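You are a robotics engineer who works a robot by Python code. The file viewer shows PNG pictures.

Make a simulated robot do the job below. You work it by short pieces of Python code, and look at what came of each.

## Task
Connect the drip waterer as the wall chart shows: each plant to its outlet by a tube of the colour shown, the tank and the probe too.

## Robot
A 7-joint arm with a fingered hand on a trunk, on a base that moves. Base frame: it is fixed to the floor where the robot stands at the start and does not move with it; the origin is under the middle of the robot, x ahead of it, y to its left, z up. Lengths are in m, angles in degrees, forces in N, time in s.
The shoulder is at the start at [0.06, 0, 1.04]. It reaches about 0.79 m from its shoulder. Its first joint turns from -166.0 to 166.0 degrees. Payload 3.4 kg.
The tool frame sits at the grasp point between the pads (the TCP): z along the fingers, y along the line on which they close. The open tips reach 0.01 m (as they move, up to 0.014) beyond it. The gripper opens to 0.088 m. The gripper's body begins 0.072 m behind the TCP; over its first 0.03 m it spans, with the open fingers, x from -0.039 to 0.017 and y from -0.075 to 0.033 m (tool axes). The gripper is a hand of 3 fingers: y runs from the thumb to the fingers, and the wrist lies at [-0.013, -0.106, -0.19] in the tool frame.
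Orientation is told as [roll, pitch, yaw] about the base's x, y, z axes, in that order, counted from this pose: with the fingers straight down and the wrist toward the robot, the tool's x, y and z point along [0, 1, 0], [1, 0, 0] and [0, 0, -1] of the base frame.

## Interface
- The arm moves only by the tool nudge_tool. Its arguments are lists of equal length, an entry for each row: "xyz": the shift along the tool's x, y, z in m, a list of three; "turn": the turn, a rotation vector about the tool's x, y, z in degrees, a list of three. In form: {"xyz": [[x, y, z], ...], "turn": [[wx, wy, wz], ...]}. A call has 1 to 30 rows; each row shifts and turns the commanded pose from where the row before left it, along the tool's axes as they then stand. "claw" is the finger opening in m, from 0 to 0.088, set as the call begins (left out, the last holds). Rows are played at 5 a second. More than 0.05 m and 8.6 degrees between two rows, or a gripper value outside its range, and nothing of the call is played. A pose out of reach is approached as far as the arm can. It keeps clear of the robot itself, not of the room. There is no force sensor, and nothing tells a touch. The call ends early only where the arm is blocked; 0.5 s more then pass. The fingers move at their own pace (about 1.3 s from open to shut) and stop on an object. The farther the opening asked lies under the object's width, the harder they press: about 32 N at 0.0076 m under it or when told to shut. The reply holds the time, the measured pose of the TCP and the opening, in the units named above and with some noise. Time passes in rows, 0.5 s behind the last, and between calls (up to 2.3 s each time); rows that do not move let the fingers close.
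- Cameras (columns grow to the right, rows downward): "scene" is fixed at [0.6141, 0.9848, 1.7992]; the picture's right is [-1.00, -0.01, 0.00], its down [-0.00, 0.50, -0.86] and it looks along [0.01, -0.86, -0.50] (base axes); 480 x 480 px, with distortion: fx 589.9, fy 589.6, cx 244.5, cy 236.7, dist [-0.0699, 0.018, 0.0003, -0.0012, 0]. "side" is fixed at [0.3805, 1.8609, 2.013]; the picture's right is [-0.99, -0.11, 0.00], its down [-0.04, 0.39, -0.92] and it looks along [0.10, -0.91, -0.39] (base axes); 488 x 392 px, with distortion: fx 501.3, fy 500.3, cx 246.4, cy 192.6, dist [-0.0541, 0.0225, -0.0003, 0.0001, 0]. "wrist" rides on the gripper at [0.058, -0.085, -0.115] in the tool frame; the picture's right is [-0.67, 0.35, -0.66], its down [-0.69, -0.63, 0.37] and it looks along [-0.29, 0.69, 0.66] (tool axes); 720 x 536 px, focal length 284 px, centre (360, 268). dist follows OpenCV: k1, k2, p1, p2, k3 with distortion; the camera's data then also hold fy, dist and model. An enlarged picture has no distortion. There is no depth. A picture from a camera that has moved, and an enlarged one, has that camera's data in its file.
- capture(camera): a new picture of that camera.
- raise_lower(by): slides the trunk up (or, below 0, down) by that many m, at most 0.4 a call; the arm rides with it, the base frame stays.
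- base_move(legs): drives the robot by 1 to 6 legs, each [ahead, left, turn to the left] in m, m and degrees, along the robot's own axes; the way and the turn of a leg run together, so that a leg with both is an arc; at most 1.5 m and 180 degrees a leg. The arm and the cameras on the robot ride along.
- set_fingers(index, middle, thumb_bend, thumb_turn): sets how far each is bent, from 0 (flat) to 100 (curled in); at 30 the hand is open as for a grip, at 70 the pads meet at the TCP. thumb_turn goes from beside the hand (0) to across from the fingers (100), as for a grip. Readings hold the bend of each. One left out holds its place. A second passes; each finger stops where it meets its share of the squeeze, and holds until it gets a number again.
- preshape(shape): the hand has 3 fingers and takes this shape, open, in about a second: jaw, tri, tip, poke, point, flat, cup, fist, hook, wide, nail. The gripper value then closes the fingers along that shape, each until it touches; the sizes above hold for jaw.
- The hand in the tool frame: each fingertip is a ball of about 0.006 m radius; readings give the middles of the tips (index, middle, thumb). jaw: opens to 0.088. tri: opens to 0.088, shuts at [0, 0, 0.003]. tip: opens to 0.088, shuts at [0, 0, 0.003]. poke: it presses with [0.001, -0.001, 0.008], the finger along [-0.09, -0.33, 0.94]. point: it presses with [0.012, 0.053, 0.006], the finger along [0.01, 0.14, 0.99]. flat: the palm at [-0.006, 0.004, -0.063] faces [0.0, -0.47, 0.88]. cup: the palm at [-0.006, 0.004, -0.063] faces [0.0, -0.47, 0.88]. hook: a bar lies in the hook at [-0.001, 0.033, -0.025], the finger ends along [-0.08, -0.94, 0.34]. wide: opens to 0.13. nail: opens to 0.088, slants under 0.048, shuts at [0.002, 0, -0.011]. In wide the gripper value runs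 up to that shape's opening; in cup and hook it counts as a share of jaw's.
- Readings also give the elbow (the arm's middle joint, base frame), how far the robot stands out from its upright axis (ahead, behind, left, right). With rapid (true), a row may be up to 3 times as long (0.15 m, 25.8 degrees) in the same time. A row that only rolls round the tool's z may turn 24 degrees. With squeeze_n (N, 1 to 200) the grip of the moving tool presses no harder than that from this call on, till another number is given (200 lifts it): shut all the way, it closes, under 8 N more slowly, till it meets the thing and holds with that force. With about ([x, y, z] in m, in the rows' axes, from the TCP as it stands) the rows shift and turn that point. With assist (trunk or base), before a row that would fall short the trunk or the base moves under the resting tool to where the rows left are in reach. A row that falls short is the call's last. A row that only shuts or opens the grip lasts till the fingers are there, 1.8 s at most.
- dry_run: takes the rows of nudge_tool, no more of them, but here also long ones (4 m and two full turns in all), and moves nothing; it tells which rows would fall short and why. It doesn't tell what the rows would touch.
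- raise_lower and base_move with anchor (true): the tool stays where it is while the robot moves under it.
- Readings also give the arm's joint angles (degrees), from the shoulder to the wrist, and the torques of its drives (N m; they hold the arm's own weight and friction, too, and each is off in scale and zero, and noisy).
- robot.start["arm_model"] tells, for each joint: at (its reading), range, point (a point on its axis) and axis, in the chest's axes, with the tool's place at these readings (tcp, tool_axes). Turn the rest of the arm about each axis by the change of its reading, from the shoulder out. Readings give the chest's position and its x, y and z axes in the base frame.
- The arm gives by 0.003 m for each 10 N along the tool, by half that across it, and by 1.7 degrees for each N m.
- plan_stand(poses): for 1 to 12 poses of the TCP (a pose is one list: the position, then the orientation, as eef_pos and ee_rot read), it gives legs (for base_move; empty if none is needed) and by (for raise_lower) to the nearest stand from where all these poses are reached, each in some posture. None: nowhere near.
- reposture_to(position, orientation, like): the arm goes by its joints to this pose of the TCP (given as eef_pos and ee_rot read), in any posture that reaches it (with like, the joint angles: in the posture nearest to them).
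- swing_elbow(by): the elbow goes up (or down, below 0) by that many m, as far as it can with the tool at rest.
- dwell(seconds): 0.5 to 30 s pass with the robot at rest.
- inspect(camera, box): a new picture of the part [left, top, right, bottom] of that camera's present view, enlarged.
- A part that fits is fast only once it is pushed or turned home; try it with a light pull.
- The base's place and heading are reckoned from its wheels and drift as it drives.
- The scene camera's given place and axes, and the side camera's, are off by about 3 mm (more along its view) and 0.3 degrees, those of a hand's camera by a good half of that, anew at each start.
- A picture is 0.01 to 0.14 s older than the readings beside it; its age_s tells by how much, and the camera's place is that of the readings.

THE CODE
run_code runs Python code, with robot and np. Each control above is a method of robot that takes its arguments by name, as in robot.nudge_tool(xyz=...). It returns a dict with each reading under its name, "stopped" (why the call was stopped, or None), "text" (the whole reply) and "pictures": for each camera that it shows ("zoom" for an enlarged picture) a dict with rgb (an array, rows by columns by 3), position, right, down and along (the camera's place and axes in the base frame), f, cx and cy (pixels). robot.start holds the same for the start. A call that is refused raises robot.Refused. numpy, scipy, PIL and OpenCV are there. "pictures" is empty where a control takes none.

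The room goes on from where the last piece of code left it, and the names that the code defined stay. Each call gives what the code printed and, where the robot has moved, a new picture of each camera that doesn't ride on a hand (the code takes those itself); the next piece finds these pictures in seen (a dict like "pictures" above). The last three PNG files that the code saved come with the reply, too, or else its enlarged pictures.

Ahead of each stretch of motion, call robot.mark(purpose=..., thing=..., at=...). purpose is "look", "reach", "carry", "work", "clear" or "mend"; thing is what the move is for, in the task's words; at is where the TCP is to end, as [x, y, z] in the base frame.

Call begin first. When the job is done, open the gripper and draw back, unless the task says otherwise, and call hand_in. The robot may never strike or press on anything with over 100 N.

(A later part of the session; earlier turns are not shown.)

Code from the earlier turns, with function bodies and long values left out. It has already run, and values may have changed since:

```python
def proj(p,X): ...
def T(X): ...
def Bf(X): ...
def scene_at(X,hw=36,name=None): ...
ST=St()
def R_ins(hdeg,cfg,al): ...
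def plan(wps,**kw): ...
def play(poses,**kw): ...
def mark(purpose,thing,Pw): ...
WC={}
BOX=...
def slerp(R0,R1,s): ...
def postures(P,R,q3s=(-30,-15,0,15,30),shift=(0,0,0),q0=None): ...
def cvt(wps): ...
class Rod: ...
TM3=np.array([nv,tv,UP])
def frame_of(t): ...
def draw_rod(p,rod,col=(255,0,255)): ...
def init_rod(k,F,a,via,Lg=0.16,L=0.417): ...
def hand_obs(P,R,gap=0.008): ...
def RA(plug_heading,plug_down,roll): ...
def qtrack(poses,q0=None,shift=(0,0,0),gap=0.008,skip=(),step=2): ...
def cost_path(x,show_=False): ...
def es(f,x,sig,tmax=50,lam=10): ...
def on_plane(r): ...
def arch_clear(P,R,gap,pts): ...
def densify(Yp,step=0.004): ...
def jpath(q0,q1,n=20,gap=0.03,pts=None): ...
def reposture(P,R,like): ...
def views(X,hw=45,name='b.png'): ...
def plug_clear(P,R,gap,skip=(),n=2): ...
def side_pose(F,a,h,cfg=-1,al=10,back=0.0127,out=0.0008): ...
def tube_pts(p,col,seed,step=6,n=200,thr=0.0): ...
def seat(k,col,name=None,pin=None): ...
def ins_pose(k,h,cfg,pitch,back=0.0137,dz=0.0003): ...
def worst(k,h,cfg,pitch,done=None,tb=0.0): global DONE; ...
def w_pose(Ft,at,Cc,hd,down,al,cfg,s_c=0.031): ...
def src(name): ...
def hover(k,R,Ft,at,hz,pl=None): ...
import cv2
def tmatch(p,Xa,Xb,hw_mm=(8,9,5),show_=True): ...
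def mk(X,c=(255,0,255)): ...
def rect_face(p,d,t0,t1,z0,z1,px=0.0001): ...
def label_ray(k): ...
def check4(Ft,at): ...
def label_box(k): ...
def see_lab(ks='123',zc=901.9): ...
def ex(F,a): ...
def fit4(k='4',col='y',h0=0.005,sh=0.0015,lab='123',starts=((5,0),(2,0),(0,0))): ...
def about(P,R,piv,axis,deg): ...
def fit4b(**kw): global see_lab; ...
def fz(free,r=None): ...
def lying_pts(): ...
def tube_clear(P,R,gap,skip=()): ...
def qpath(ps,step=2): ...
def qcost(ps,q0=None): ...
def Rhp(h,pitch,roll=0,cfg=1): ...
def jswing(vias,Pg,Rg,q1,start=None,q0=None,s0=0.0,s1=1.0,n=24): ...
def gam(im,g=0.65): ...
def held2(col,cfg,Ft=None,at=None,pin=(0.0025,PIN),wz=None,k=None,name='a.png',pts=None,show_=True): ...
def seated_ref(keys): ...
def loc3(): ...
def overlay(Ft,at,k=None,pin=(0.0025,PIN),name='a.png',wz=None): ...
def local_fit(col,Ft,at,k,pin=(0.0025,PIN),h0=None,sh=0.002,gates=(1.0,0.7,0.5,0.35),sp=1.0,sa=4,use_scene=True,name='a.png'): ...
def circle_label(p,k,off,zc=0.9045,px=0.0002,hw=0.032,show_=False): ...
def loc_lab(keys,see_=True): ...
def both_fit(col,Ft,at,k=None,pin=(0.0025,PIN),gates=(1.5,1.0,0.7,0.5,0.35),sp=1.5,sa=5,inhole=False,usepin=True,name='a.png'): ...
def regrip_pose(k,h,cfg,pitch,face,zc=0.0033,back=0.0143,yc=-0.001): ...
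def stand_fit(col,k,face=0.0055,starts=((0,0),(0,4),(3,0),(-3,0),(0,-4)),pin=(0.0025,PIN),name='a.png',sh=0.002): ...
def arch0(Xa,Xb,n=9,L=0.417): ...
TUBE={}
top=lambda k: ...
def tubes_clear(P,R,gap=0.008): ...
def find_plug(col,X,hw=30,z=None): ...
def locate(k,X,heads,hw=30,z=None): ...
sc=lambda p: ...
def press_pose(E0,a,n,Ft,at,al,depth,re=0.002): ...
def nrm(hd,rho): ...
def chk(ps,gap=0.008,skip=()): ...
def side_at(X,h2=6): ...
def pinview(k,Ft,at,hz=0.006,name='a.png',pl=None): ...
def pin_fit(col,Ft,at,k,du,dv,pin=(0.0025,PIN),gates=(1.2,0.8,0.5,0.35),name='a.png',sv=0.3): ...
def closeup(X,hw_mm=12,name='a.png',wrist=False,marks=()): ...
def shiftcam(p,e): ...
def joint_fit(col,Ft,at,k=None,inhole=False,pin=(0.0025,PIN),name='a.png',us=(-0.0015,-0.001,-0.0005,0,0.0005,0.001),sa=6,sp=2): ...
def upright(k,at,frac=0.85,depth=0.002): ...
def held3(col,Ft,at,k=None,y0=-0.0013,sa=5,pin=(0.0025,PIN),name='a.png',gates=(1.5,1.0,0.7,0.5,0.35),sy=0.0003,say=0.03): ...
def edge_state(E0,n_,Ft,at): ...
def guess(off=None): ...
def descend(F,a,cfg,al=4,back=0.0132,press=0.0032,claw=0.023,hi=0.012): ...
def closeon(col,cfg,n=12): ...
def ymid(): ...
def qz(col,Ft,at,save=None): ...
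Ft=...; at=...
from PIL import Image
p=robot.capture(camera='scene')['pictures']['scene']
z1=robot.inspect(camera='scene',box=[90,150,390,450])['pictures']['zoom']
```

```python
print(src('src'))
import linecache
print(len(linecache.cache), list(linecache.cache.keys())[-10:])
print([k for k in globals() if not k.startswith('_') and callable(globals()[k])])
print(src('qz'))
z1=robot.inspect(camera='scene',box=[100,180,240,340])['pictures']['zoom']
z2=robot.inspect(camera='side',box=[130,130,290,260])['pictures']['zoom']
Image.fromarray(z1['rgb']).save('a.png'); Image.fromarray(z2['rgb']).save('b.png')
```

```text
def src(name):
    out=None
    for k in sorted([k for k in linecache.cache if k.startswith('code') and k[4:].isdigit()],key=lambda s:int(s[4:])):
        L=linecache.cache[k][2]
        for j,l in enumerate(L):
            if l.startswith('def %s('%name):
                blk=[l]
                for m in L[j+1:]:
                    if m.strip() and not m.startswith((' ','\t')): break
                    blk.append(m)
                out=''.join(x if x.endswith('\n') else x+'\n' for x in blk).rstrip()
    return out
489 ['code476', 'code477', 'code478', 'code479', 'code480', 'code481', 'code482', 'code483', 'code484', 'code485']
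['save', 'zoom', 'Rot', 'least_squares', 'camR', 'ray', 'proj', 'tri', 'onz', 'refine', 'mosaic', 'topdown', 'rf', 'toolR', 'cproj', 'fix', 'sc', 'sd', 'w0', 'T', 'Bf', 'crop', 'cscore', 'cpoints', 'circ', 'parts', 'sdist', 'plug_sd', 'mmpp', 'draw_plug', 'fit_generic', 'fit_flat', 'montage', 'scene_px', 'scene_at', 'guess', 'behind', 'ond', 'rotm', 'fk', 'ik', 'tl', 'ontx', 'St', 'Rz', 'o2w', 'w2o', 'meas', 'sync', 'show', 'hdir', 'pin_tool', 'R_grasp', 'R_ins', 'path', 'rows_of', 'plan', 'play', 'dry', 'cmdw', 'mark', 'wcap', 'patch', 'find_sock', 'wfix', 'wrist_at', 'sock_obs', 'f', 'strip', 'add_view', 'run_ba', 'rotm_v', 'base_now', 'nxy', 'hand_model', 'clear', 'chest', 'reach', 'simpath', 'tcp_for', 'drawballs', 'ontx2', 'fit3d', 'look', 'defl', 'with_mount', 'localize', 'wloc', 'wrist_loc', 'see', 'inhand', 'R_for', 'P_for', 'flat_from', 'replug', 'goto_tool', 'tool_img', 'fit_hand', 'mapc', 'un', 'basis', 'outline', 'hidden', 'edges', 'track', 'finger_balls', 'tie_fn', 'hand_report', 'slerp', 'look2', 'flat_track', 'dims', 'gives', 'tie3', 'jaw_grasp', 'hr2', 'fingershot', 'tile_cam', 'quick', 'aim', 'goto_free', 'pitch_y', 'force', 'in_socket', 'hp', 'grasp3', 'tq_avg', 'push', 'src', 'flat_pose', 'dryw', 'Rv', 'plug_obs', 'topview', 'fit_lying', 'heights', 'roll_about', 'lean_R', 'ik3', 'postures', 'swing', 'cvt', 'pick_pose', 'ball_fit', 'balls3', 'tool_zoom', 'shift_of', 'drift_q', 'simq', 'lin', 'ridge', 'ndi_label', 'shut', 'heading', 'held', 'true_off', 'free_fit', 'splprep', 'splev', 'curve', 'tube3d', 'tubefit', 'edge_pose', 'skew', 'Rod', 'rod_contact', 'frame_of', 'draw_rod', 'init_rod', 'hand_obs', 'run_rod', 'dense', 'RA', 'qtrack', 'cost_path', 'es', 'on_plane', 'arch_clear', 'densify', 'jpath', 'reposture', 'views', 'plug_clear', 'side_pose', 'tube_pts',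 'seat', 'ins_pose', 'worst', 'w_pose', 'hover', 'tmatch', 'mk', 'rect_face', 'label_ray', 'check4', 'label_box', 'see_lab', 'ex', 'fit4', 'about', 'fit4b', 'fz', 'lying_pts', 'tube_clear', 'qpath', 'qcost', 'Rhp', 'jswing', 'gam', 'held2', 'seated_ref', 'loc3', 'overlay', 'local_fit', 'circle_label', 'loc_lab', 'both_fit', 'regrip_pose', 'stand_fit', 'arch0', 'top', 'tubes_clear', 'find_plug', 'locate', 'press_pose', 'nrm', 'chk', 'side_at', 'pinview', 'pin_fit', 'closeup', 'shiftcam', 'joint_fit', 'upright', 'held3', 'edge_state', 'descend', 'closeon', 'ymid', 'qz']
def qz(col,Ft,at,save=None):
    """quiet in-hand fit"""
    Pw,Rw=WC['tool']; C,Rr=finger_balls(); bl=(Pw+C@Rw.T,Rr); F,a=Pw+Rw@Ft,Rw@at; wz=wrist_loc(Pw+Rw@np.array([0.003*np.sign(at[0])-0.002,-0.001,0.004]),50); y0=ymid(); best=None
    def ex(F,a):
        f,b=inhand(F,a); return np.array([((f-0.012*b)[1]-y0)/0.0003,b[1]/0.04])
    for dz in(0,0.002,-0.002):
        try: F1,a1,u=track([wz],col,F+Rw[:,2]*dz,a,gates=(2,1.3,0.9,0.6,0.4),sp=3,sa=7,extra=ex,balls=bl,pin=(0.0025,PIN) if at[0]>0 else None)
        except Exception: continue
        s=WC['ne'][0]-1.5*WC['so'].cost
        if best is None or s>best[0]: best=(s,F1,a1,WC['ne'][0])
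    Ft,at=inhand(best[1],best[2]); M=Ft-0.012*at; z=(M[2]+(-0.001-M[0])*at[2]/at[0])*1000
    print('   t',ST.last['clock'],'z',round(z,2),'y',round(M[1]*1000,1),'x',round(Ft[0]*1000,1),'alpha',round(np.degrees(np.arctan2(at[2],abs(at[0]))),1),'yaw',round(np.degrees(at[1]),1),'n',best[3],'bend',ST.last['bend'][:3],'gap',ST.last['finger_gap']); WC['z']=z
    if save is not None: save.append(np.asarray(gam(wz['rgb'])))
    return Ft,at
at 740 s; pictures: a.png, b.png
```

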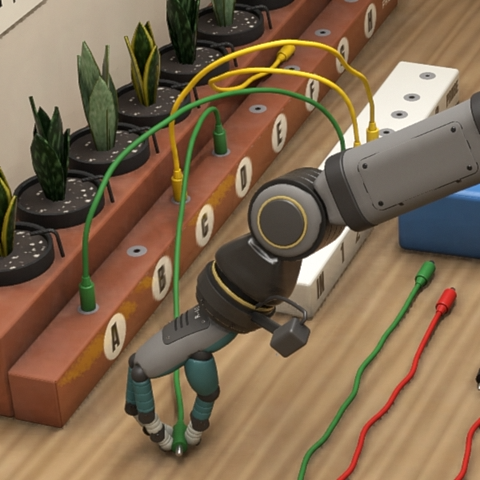

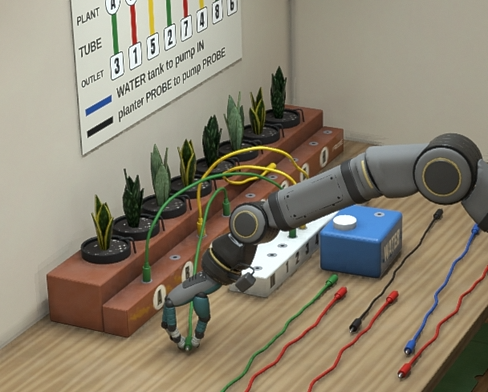

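```python
ks=sorted([k for k in linecache.cache if k.startswith('code') and k[4:].isdigit()],key=lambda s:int(s[4:]))
def srcc(name):
    out=None
    for k in sorted([k for k in linecache.cache if k.startswith('code') and k[4:].isdigit()],key=lambda s:int(s[4:])):
        L=linecache.cache[k][2]
        for j,l in enumerate(L):
            if l.startswith('class %s'%name):
                blk=[l]
                for m in L[j+1:]:
                    if m.strip() and not m.startswith((' ','\t')): break
                    blk.append(m)
                out=k+'\n'+''.join(x if x.endswith('\n') else x+'\n' for x in blk).rstrip()
    return out
print(srcc('Rod'))
for n in ['rod_contact','init_rod','run_rod','frame_of','draw_rod','hand_obs','arch0','arch_clear']: print(src(n))
print({k:np.round(T(v[::20]),3).tolist() for k,v in TUBE.items()})
```

```text
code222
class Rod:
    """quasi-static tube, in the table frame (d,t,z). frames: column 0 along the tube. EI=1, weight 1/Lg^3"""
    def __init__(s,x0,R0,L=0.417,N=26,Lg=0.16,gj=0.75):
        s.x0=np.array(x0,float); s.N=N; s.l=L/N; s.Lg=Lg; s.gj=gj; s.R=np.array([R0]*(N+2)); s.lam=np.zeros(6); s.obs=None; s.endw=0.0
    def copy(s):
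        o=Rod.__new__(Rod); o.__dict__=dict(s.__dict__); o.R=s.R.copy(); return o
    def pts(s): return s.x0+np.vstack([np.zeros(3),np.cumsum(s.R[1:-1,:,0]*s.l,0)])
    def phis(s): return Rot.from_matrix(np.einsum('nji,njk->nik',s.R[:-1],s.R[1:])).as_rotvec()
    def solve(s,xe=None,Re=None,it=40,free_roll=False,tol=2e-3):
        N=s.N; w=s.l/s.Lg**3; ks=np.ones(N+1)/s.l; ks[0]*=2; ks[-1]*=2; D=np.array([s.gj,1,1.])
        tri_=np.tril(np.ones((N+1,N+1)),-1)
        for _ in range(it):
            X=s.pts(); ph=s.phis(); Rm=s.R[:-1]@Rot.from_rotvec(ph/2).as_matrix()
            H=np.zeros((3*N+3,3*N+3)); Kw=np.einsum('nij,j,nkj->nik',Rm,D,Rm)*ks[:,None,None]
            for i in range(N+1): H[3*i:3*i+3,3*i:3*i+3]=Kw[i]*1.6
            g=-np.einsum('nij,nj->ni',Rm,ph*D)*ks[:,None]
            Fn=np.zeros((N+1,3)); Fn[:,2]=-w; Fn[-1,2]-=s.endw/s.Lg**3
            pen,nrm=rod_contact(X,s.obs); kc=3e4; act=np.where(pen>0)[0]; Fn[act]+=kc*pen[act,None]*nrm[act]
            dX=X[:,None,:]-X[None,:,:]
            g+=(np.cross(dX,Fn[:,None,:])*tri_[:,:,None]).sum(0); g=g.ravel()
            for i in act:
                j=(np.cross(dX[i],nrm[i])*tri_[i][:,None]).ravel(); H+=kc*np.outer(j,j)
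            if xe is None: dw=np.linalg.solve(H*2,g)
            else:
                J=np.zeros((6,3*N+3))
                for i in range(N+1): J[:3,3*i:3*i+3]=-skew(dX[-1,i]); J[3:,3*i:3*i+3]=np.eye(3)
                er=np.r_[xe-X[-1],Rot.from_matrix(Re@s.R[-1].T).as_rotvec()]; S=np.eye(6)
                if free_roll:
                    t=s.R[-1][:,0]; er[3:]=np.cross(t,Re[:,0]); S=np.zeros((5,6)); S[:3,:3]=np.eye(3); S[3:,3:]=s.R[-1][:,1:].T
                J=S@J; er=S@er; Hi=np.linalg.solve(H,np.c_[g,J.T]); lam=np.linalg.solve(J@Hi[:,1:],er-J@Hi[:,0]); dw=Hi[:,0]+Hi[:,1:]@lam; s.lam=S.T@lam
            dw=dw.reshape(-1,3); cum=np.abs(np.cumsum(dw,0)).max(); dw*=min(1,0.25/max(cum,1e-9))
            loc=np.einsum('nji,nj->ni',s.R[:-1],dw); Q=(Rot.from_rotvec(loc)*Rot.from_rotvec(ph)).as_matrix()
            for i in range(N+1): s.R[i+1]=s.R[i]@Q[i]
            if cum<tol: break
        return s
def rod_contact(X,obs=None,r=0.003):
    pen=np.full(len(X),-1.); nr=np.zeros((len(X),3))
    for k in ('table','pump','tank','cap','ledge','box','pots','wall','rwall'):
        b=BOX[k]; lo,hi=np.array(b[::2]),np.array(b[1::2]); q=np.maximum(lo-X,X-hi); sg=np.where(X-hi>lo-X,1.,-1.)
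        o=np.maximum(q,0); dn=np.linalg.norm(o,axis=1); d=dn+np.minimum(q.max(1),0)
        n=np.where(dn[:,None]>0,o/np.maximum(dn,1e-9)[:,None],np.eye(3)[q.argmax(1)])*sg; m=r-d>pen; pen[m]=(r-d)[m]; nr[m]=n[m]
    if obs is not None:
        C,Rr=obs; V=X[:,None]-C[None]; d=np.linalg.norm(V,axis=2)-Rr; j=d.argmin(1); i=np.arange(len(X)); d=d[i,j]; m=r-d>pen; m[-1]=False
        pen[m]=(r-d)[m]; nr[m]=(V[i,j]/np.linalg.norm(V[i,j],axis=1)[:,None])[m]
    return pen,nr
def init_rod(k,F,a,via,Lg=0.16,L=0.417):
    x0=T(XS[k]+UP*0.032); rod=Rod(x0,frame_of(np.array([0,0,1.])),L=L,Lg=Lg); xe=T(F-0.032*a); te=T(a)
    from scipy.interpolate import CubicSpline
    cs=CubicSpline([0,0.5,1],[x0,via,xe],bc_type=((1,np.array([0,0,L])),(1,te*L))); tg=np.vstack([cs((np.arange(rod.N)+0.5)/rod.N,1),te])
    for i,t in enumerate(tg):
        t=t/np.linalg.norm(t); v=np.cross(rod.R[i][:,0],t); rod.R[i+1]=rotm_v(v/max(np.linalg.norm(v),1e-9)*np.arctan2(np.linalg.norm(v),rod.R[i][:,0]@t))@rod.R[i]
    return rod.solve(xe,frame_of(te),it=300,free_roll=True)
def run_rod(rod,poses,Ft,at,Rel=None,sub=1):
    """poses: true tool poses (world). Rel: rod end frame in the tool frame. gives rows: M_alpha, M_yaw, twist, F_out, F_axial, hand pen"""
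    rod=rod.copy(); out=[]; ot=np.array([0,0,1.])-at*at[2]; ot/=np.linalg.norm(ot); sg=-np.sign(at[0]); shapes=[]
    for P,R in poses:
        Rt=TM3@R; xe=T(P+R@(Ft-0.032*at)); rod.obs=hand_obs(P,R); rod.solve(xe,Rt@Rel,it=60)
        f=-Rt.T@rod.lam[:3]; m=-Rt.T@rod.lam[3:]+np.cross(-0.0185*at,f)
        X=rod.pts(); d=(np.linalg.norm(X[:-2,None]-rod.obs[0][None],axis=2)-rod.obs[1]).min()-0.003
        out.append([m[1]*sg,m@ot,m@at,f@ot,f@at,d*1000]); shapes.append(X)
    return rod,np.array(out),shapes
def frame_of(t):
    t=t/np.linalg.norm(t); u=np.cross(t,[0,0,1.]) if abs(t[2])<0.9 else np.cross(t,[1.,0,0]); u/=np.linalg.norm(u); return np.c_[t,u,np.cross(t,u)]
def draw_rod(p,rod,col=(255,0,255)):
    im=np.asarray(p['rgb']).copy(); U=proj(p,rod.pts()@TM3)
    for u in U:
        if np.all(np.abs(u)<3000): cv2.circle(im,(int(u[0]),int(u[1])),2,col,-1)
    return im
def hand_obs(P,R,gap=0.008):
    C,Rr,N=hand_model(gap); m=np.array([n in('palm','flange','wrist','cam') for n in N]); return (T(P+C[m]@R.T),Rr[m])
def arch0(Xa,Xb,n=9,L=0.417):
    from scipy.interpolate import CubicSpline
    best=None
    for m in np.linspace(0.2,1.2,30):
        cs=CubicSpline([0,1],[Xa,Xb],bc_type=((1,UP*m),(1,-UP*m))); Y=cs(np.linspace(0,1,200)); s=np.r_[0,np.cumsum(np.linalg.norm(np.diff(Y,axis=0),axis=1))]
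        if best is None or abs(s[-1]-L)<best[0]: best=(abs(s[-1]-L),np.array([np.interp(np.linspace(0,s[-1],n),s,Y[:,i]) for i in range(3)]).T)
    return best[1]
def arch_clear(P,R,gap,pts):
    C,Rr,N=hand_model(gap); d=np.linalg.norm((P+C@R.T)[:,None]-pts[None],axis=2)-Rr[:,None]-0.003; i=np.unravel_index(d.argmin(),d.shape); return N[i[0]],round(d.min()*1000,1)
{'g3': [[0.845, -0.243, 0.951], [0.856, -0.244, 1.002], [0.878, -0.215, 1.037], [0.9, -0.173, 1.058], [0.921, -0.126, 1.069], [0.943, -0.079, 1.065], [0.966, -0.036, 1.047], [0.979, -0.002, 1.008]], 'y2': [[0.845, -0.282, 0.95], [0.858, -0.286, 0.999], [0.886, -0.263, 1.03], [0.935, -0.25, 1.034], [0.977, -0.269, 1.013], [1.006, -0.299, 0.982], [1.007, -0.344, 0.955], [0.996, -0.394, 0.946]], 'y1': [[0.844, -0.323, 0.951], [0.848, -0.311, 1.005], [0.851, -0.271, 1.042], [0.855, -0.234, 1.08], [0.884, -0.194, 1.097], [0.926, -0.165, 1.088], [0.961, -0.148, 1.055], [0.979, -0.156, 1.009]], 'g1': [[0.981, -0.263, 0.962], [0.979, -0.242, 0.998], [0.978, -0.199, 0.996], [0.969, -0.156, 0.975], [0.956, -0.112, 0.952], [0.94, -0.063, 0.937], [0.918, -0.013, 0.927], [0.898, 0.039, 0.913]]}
at 740 s; pictures: none, as the robot has not moved
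```

```python
Pw,Rw=WC['tool']; F0,a0=Pw+Rw@Ft,Rw@at
rod0=init_rod('D',F0,a0,np.array([.945,-.10,.95]))
print(np.round(rod0.pts()[::3],3)); print(np.round(rod0.lam,1))
Rel0=(TM3@Rw).T@rod0.R[-1]
def sim_rod(rod,poses,Ft,at,Rel,others=('g3','y1')):
    rod=rod.copy(); out=[]; ot=np.array([0,0,1.])-at*at[2]; ot/=np.linalg.norm(ot); sg=-np.sign(at[0]); shapes=[]
    O=np.vstack([T(TUBE[k]) for k in others]) if others else np.zeros((0,3))
    for P,R in poses:
        Rt=TM3@R; xe=T(P+R@(Ft-0.032*at)); h_=hand_obs(P,R); rod.obs=(np.vstack([h_[0],O]),np.r_[h_[1],np.full(len(O),0.008)]); rod.solve(xe,Rt@Rel,it=60)
        f=-Rt.T@rod.lam[:3]; m=-Rt.T@rod.lam[3:]+np.cross(-0.0185*at,f); X=rod.pts()
        out.append([m[1]*sg,m@ot,m@at,f@ot,f@at,X[:,2].max()*1000]); shapes.append(X)
    return rod,np.array(out),shapes
def lerp_poses(wps,P0,R0,n=4):
    out=[]; Pp,Rp=P0,R0
    for P,R in wps:
        for s in np.arange(1,n+1)/n: out.append((Pp+(P-Pp)*s,slerp(Rp,R,s)))
        Pp,Rp=P,R
    return out
Pg,Rg=ins_pose('2',-46,1,11,dz=0.022)
cand={'a':[(Bf([.862,.10,.95]),R_ins(-68,1,60)),(Bf([.86,.05,.98]),R_ins(-66,1,35)),(Bf([.85,-.05,.98]),R_ins(-60,1,20)),(Bf([.84,-.15,.97]),R_ins(-50,1,14)),(Pg,Rg)],
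 'b':[(Bf([.862,.10,.94]),R_ins(-68,1,70)),(Bf([.86,.06,.965]),R_ins(-66,1,48)),(Bf([.85,-.03,.97]),R_ins(-60,1,28)),(Bf([.84,-.13,.965]),R_ins(-50,1,14)),(Pg,Rg)]}
p=scene_at(Bf([.90,-.08,.98]),70); ims=[]
for k,w in cand.items():
    r_,o,sh=sim_rod(rod0,lerp_poses(w,Pw,Rw),Ft,at,Rel0); print(k); print(np.round(o).astype(int).T)
    im=draw_rod(p,rod0).copy()
    for X in sh[3::4]:
        U=proj(p,X@TM3); cv2.polylines(im,[U.astype(np.int32)],False,(0,255,255),1)
    ims.append(im)
Image.fromarray(np.hstack(ims)).save('a.png')
```

```text
[[ 0.982 -0.262  0.962]
 [ 0.974 -0.234  0.997]
 [ 0.959 -0.188  0.998]
 [ 0.946 -0.145  0.984]
 [ 0.933 -0.103  0.964]
 [ 0.92  -0.062  0.943]
 [ 0.907 -0.02   0.923]
 [ 0.893  0.023  0.905]
 [ 0.877  0.066  0.893]]
[ -92.   297.  -120.6    7.4    3.2    1.9]
a
[[   5    1   -1   -4   -4   -4   -5   -5   -4   -2   -1    0    1    3    4    5    6    6    8    9]
 [   2    1    1    1    1    1    2    3    0    0    0    0    0    0    0    0    0    0    1    1]
 [   0    0    0    0    0    0    0    0    0    0    0   -1   -1   -1   -1   -1   -2   -2   -2   -2]
 [ -35    2   20   36   28    7  -12    0  -13  -32  -47  -61  -74  -86  -97 -105 -110 -114 -125 -139]
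 [-153  -82  -49  -35   -2   67  140   62   50   56   59   60   60   60   60   59   59   59   47   39]
 [1012 1022 1032 1040 1053 1063 1068 1083 1099 1109 1118 1126 1131 1135 1138 1140 1139 1139 1138 1137]]
b
[[   6    3    1    0    0   -1   -1   -3    0    0    1    1    2    3    4    4    5    6    8    9]
 [   2    1    1    1    1    1    1    1    2    0    0    0    0    0    0    0    0    0    0    1]
 [   0    0    0    0    0    0    0    0    0    0    0    0   -1   -1   -1   -1   -1   -2   -2   -2]
 [ -49  -13    4   12   10    6   -3  -10  -32  -32  -44  -55  -68  -79  -89  -97 -105 -111 -127 -139]
 [-163  -87  -45  -23    6   23   73  143   96   61   64   65   66   65   63   60   60   60   57   33]
 [1010 1019 1028 1037 1047 1057 1065 1070 1085 1098 1108 1115 1122 1127 1131 1134 1136 1137 1137 1137]]
at 740 s; pictures: a.png
```

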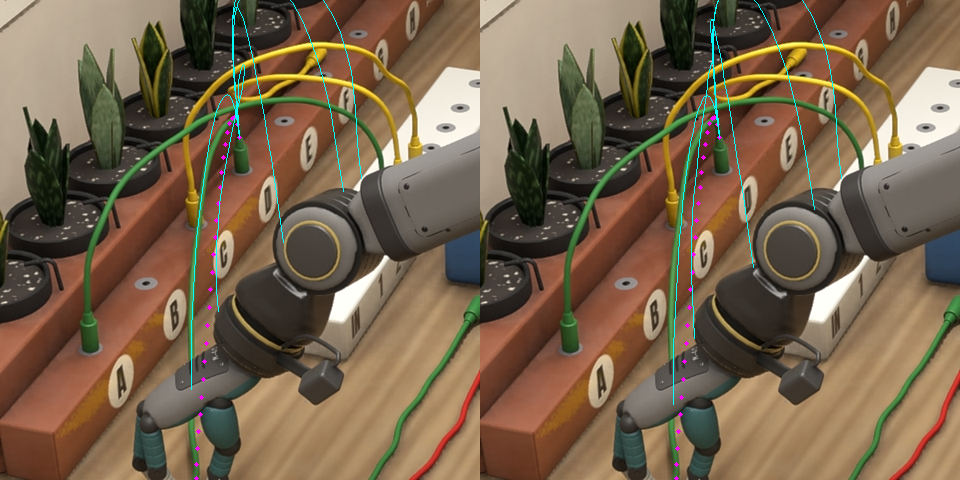

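```python
Pg,Rg=ins_pose('2',-46,1,12,dz=0.024)
q1=postures(Pg,Rg)[0]; print(np.round(q1))
def hp_(R): 
    z=T(R[:,2]); x=T(R[:,0]); y=T(R[:,1]); return [round(float(v)) for v in (np.degrees(np.arctan2(z[1],z[0])),np.degrees(np.arcsin(-z[2])),np.degrees(np.arcsin(y[2])),np.degrees(np.arctan2(y[1],y[0]))-90)]
for w in cand['b']:
    print(np.round(T(w[0]),3),[np.round(q).astype(int).tolist() for q in postures(*w,q3s=(0,10))[:3]])
vias=[(0.2,Bf([.862,.10,.94])),(0.42,Bf([.86,.06,.965])),(0.62,Bf([.85,-.03,.972])),(0.82,Bf([.84,-.13,.968]))]
W=jswing(vias,Pg,Rg,q1,s0=0,s1=0.9,n=20)
for w,q in zip(W,WC['Q']): print(np.round(T(w[0]),3),hp_(w[1]),np.round(q).astype(int))
r_,o,sh=sim_rod(rod0,[w[:2] for w in W],Ft,at,Rel0); print(np.round(o).astype(int).T)
chk(plan(cvt(W)))
```

```text
[ 20.  36.   0. 107. -17. -45. -72.]
[0.862 0.1   0.94 ] [[-13, 39, 0, 77, -24, 26, 3], [-7, 39, 10, 77, -35, 28, 9], [-7, 39, 10, 77, 145, -28, -171]]
[0.86  0.06  0.965] [[-16, 34, 0, 86, -68, 29, 31], [-9, 35, 10, 86, -75, 32, 33], [-9, 35, 10, 86, 106, -32, -147]]
[ 0.85 -0.03  0.97] [[-8, 29, 0, 103, 58, -31, -115], [0, 30, 10, 103, 57, -34, -118], [-8, 29, 0, 103, -123, 31, 66]]
[ 0.84  -0.13   0.965] [[9, 30, 0, 113, 5, -42, -85], [17, 31, 10, 113, 6, -43, -90]]
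[ 0.844 -0.199  0.954] [[20, 36, 0, 108, -17, -46, -74], [29, 37, 10, 108, -16, -45, -80], [20, 36, 0, 108, 163, 46, 107]]
[0.859 0.112 0.906] [-7, 87, 2, -66] [ -2  43   7  76  14  24 -30]
[0.86  0.108 0.917] [-28, 82, 5, -63] [ -3  40   7  79  12  20 -32]
[0.861 0.104 0.929] [-31, 77, 7, -60] [ -3  38   7  83  10  16 -35]
[0.862 0.1   0.94 ] [-32, 71, 8, -57] [ -4  35   6  86   8  12 -37]
[0.862 0.091 0.946] [-34, 66, 9, -55] [ -4  33   6  89   7   8 -40]
[0.861 0.082 0.951] [-34, 61, 10, -52] [ -4  31   5  92   5   4 -42]
[0.861 0.073 0.957] [-34, 57, 10, -50] [ -4  30   5  95   3   0 -45]
[0.86  0.064 0.963] [-34, 52, 10, -47] [ -4  28   4  98   1  -4 -47]
[0.86  0.06  0.965] [-34, 50, 10, -46] [ -4  28   4  99   0  -6 -48]
[0.858 0.046 0.966] [-35, 48, 10, -46] [ -3  27   4 101  -1  -8 -50]
[0.856 0.024 0.968] [-36, 43, 9, -45] [ -1  26   4 104  -3 -12 -52]
[0.853 0.001 0.97 ] [-37, 39, 8, -44] [  1  25   3 106  -4 -16 -55]
[ 0.851 -0.021  0.971] [-38, 35, 7, -43] [  3  25   3 108  -6 -20 -57]
[ 0.85  -0.03   0.972] [-38, 34, 7, -43] [  4  25   2 109  -7 -22 -58]
[ 0.848 -0.045  0.971] [-39, 31, 6, -43] [  5  25   2 110  -8 -25 -60]
[ 0.846 -0.07   0.97 ] [-40, 28, 5, -43] [  8  26   2 111 -10 -29 -62]
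[ 0.843 -0.095  0.969] [-41, 24, 4, -43] [ 10  26   1 112 -12 -33 -65]
[ 0.841 -0.12   0.968] [-42, 20, 2, -43] [ 13  28   1 113 -14 -37 -67]
[ 0.84  -0.13   0.968] [-42, 18, 2, -43] [ 14  28   1 113 -14 -38 -68]
[ 0.841 -0.141  0.966] [-43, 16, 1, -43] [ 15  30   0 112 -15 -41 -70]
[ 0.842 -0.161  0.963] [-46, 12, 0, -46] [ 17  32   0 111 -17 -45 -72]
[ 0.843 -0.18   0.96 ] [-46, 12, 0, -46] [ 19  34   0 109 -17 -45 -72]
[ 0.844 -0.199  0.956] [-46, 12, 0, -46] [ 20  36   0 107 -17 -45 -72]
[[   6    4    2    1    1    1    1   -1   -2   -2    1    2    2    3    3    4    4    5    5    5    6    7   10]
 [   2    2    2    3    2    3    3    3    3    1    0    0   -1   -1   -1   -1   -1   -1   -1   -1    0    0    1]
 [   0    0    0    1    1    1    1    1    1    0    1    1    0    0    0    0    0   -1   -1   -1   -2   -2   -2]
 [ -54  -19   -3    6    6    3   -5   -2    3   -8  -26  -38  -50  -55  -62  -75  -86  -96  -99 -103 -110 -122 -146]
 [-166  -90  -47  -23    7   27   63  107  101  197   63   68   71   71   72   71   69   66   64   62   59   55   67]
 [1009 1018 1027 1035 1045 1054 1062 1067 1069 1075 1093 1104 1113 1116 1121 1126 1131 1135 1136 1137 1138 1138 1138]]
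qcost (np.float64(6.643024744680748), np.float64(270.2782997331078), np.float64(0.1941530354262508), 1.7451880282958156e-05, [9, 36, -13, 107, -18, -47, -65])
sim (15, [('thumb-tank', 13.3), ('mtip-table', 13.9), ('mid-table', 19.0), ('ttip-plug3', 20.9), ('ttip-tube3', 22.6)], [9, 36, -13, 107, -18, -47, -65], 0.0)
tubes {'g3': ('ttip', 24.5), 'y2': ('ttip', 63.0), 'y1': ('ttip', 94.8), 'g1': ('mtip', 20.3)}
at 740 s; pictures: none, as the robot has not moved
```

```python
Wc=cvt(W); mark('carry','green tube plug to pump outlet 2',Pg); ims=[]
r=play(plan(Wc[:5])); guess(); Ft,at=qz('g',Ft,at,ims)
if 2<WC['z']<4.6:
    r=play(plan(Wc[5:10])); guess(); Ft,at=qz('g',Ft,at,ims)
Image.fromarray(np.hstack(ims)).save('a.png')
p=scene_at(Bf([.90,-.05,.98]),60); Image.fromarray(np.asarray(p['rgb'])).resize((720,720),Image.LANCZOS).save('b.png')
```

```text
t 741.0 stopped None TCP(dtz) [0.8619 0.0913 0.9471] off cmd mm [0.6 1.8 0.4] deg [-0.1  0.  -0.3] gap 0.0058
  q [-4.9, 33.0, 4.9, 89.0, 4.7, 7.6, -37.9] tq [0.14, -10.83, 0.41, -6.6, -0.06, -0.79, 0.02] elbow [0.4423 0.0139 1.2436] tips [[0.0053, 0.0091, 0.004], [-0.0097, 0.0095, 0.0024], [0.0001, -0.0112, 0.003]] [66.0, 66.0, 67.0, 100.0]
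loc ['B'] cost 0.5 tool-reading mm [ 0.1 -0.1 -0.7] tool-cmd [ 0.7  1.7 -0.3] sd [1.02 1.22 0.74] rot [0.06 0.02 0.05]
   t 741.0 z 4.17 y -1.4 x 10.8 alpha 1.8 yaw -2.4 n 92 bend [66.0, 66.0, 67.0] gap 0.0058
t 742.9 stopped None TCP(dtz) [0.8583 0.0459 0.9676] off cmd mm [0.  0.8 0.5] deg [ 0.1  0.3 -0.2] gap 0.0058
  q [-5.6, 27.0, 0.5, 100.5, -3.3, -8.2, -46.1] tq [0.02, -9.96, 0.13, -6.98, 0.05, -0.68, 0.0] elbow [0.4213 0.0126 1.2612] tips [[0.0053, 0.0091, 0.004], [-0.0097, 0.0095, 0.0024], [0.0001, -0.0112, 0.003]] [66.0, 66.0, 67.0, 100.0]
loc [] cost 0 tool-reading mm [0.3 0.2 0.3] tool-cmd [0.3 1.  0.8] sd [1. 1. 1.] rot [0. 0. 0.]
   t 742.9 z 4.2 y -1.4 x 10.7 alpha 2.3 yaw -2.2 n 90 bend [66.0, 66.0, 67.0] gap 0.0058
at 743 s; pictures: scene, side, a.png, b.png
```

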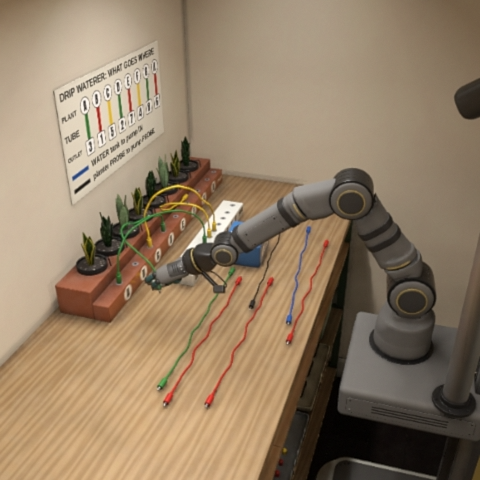

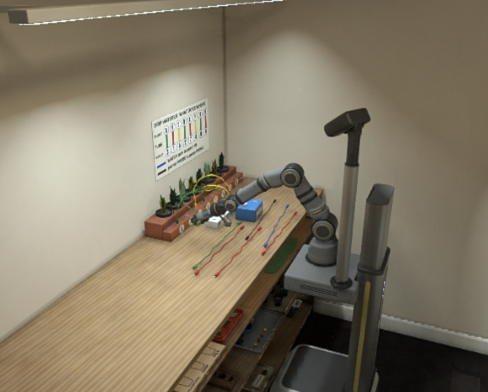

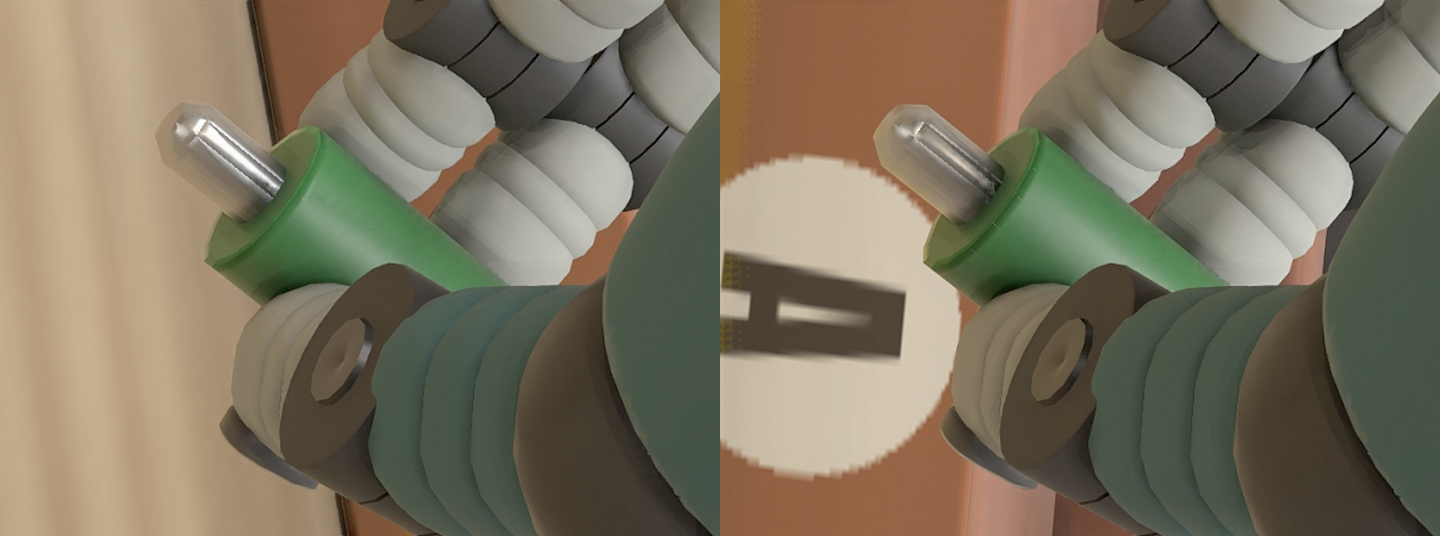

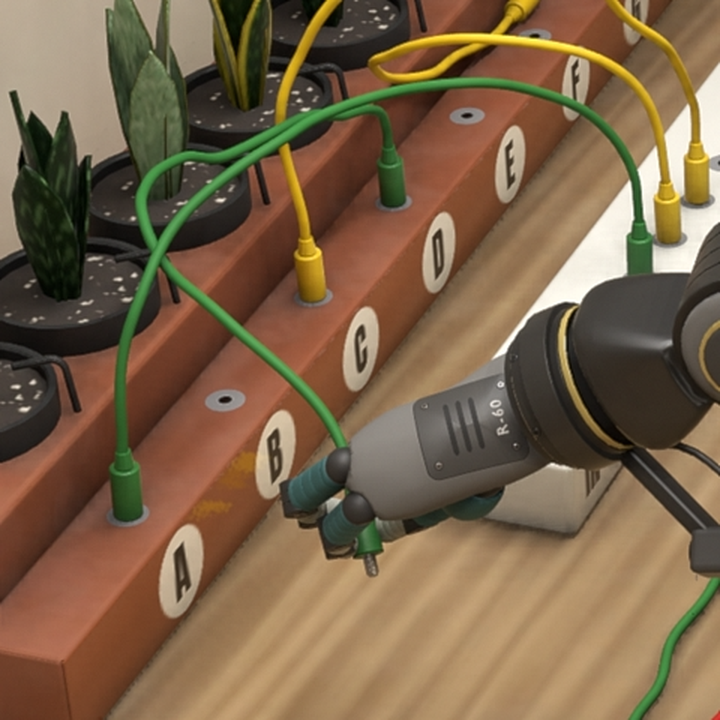

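```python
ps_=scene_at(Bf([.92,-.08,.99]),60); pd_=side_at(Bf([.92,-.08,.99]),40)
Image.fromarray(np.hstack([np.asarray(Image.fromarray(np.asarray(x['rgb'])).resize((720,720),Image.LANCZOS)) for x in (ps_,pd_)])).save('a.png'); print(ps_['rgb'].shape,pd_['rgb'].shape)
Image.fromarray(np.asarray(robot.capture(camera='wrist')['pictures']['wrist']['rgb'])).save('b.png')
```

```text
(480, 480, 3) (392, 488, 3)
at 743 s; pictures: a.png, b.png
```

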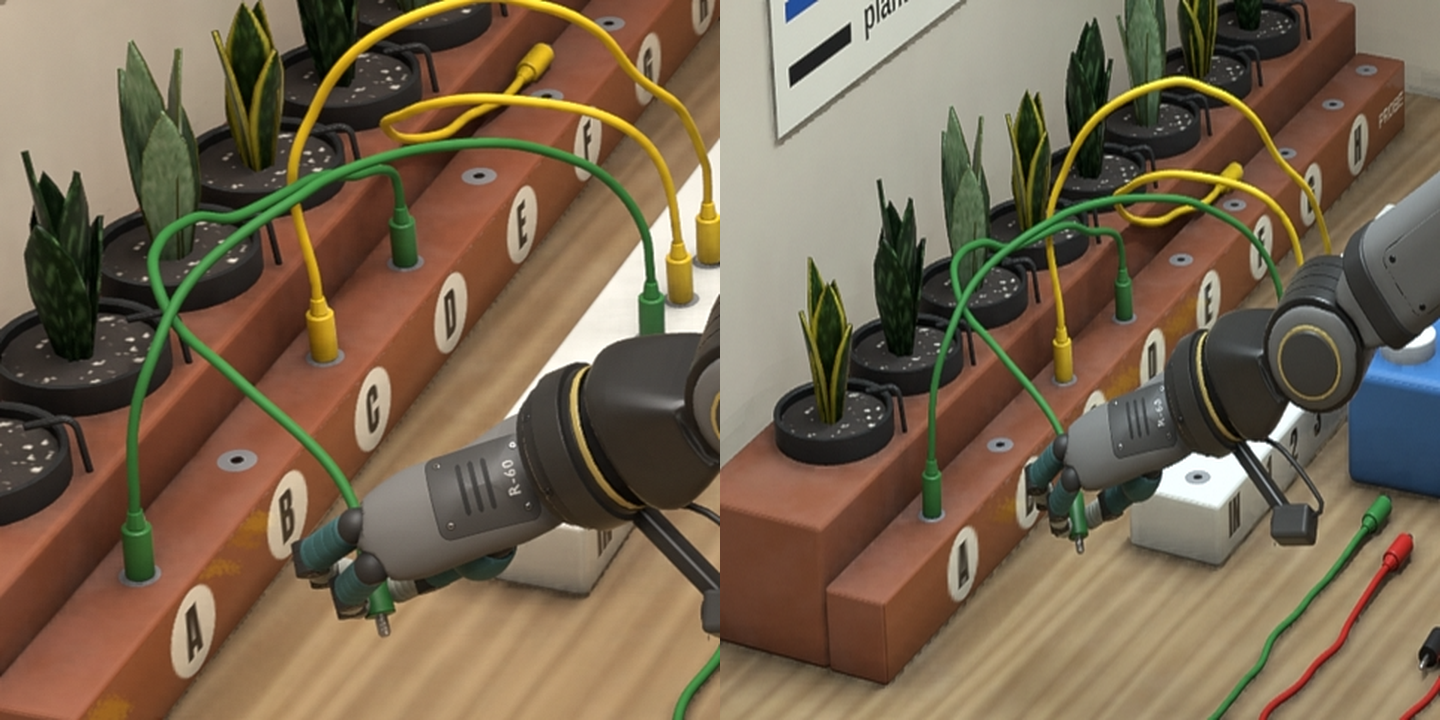

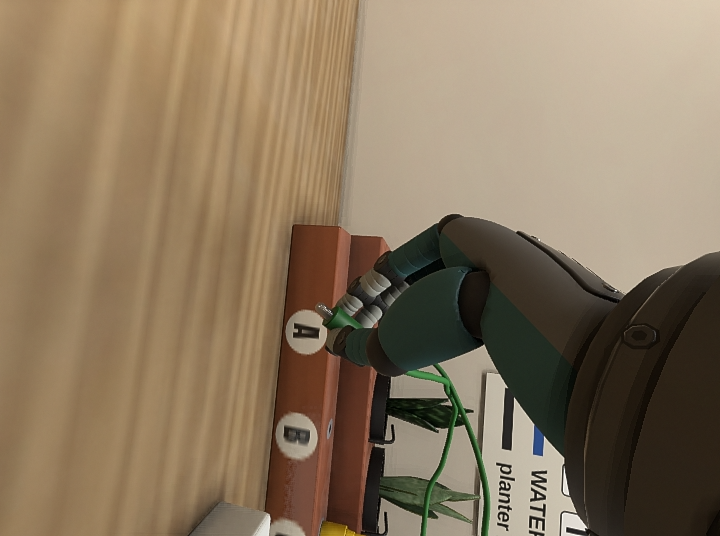

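```python
ims=[]
r=play(plan(Wc[10:16])); guess(); Ft,at=qz('g',Ft,at,ims)
if 2<WC['z']<4.7:
    r=play(plan(Wc[16:21])); guess(); Ft,at=qz('g',Ft,at,ims)
Image.fromarray(np.hstack(ims)).save('a.png')
def two(X,hw=60,name='b.png'):
    ps_=scene_at(X,hw); pd_=side_at(X,int(hw*0.66))
    Image.fromarray(np.hstack([np.asarray(Image.fromarray(np.asarray(x['rgb'])).resize((720,720),Image.LANCZOS)) for x in (ps_,pd_)])).save(name); return ps_,pd_
two(Bf([.90,-.14,.99]));
```

```text
t 744.4 stopped None TCP(dtz) [ 0.8472 -0.0704  0.9715] off cmd mm [1.5 0.9 0.1] deg [0.  0.3 0.1] gap 0.0
  q [1.9, 25.6, -4.8, 111.2, -12.4, -28.7, -58.0] tq [0.35, -8.56, 0.2, -6.49, 0.05, -0.83, 0.11] elbow [ 0.4156 -0.0111  1.2615] tips [[0.0047, 0.0033, 0.0043], [-0.0092, 0.0025, 0.0037], [-0.0015, -0.0024, 0.0023]] [70.0, 71.0, 70.0, 100.0]
loc ['IN', '1', '2', 'B'] cost 3.7 tool-reading mm [-1.9  1.7 -0.4] tool-cmd [-0.5  2.7 -0.3] sd [0.2  0.24 0.18] rot [ 0.06 -0.12  0.25]
   t 744.4 z 8.48 y -0.8 x 11.9 alpha 7.8 yaw -1.0 n 11 bend [70.0, 71.0, 70.0] gap 0.0
at 745 s; pictures: scene, side, a.png, b.png
```

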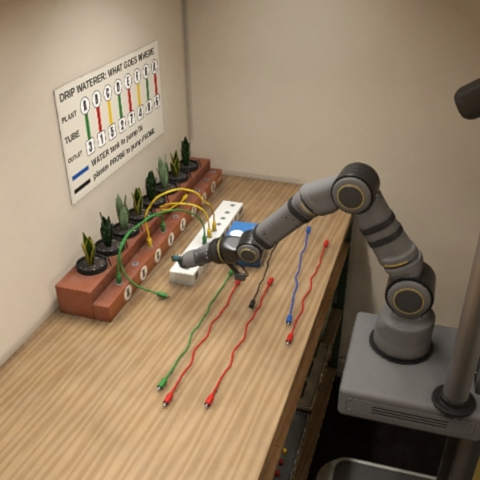

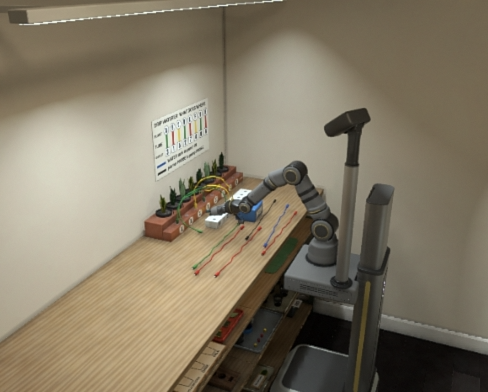

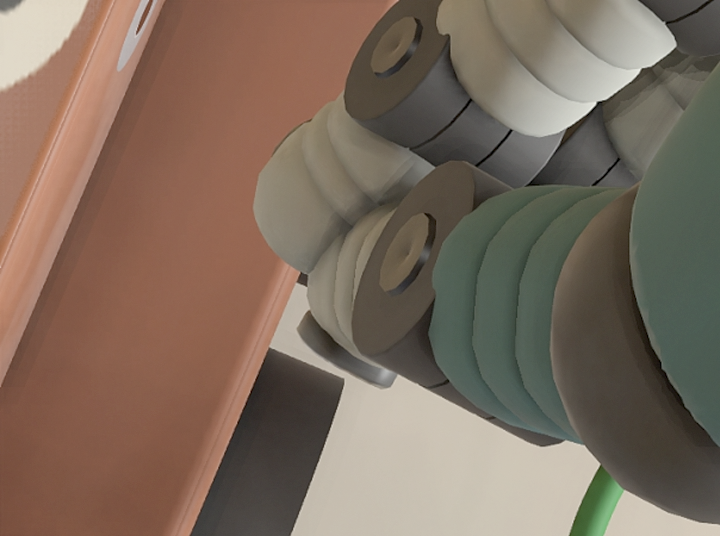

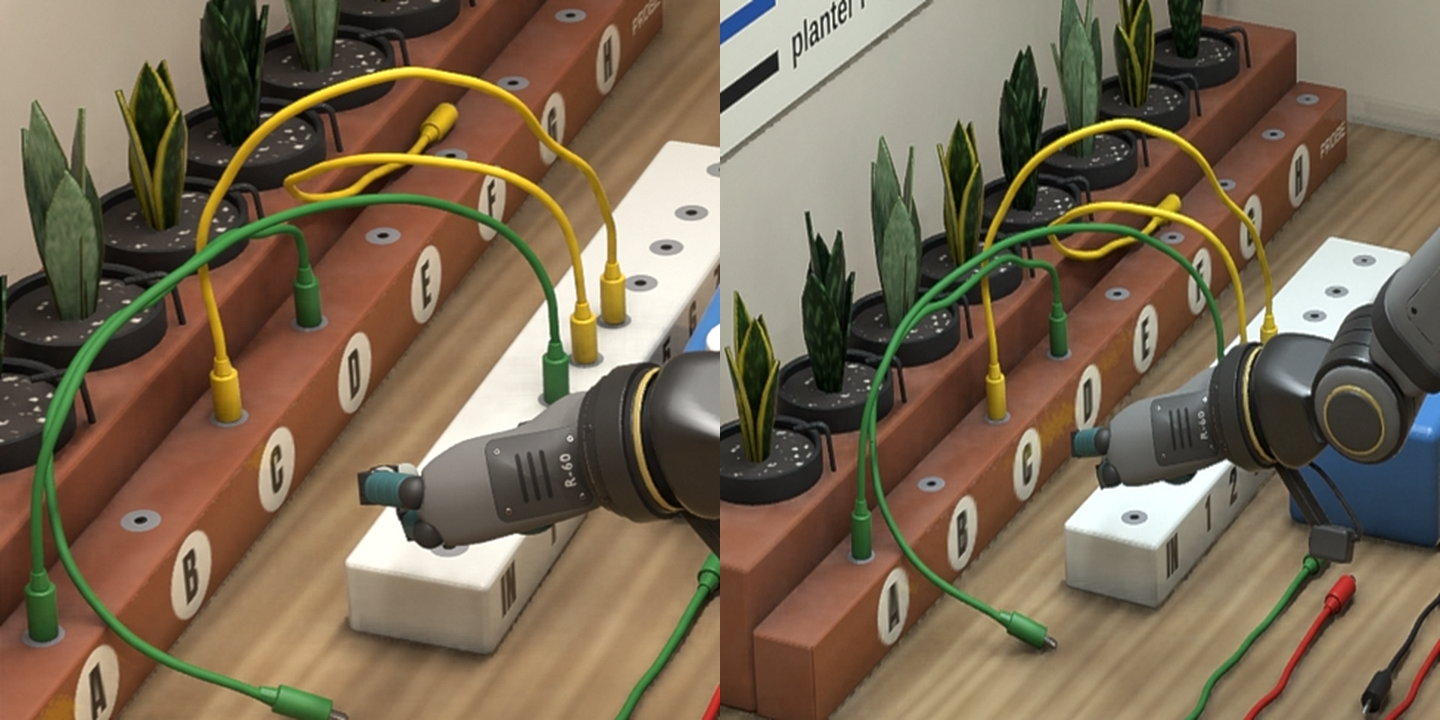

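```python
print(src('locate')); print(src('fit_lying')); print(src('find_plug')); print(src('flat_pose'))
ps_=scene_at(Bf([.93,-.10,.96]),52); pd_=side_at(Bf([.93,-.10,.96]),34)
Image.fromarray(np.asarray(ps_['rgb'])).resize((960,960),Image.LANCZOS).save('a.png'); Image.fromarray(np.asarray(pd_['rgb'])).resize((976,784),Image.LANCZOS).save('b.png')
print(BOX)
```

```text
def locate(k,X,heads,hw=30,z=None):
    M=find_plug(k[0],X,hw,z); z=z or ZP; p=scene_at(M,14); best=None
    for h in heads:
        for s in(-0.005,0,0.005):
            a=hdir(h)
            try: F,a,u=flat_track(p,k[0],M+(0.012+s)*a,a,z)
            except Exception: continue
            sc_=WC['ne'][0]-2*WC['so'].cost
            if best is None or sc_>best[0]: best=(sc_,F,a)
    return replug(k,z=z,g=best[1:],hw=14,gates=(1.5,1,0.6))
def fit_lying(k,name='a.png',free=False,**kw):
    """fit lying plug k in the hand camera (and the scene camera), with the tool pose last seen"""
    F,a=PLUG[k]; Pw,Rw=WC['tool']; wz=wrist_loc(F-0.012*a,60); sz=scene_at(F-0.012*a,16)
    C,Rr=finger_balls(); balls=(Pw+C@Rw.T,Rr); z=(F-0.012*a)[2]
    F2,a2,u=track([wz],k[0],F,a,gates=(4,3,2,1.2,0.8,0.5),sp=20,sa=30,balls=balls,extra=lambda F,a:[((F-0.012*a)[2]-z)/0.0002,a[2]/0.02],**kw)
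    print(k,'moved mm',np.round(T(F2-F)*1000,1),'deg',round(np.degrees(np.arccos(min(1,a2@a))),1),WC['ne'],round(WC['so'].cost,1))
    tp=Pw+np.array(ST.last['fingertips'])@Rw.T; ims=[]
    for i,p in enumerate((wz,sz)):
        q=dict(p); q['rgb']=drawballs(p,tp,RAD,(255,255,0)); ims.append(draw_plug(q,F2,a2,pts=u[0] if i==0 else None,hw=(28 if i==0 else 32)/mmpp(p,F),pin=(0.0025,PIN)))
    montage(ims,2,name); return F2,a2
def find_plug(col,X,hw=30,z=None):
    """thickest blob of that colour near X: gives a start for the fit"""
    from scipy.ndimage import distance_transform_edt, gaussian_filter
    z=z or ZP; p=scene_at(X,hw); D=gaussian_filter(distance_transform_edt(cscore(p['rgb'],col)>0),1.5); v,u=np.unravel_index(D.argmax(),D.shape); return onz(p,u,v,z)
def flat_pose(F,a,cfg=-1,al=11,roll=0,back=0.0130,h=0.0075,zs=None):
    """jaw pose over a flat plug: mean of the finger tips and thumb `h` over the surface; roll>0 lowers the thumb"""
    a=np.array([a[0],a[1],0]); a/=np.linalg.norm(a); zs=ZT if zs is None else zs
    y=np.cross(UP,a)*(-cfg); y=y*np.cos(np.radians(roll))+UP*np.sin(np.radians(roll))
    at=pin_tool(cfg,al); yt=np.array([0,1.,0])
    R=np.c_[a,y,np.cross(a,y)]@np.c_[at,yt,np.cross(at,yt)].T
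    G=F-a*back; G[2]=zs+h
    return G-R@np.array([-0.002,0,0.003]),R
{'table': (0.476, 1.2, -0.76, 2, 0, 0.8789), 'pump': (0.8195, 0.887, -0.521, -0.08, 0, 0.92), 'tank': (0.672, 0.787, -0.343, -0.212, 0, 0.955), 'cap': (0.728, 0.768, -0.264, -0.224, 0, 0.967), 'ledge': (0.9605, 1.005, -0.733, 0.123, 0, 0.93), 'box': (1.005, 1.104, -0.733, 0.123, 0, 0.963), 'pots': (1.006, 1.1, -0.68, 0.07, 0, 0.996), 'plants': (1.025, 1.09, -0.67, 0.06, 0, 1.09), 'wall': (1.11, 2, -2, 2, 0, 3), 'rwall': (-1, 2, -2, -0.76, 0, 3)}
at 745 s; pictures: a.png, b.png
```

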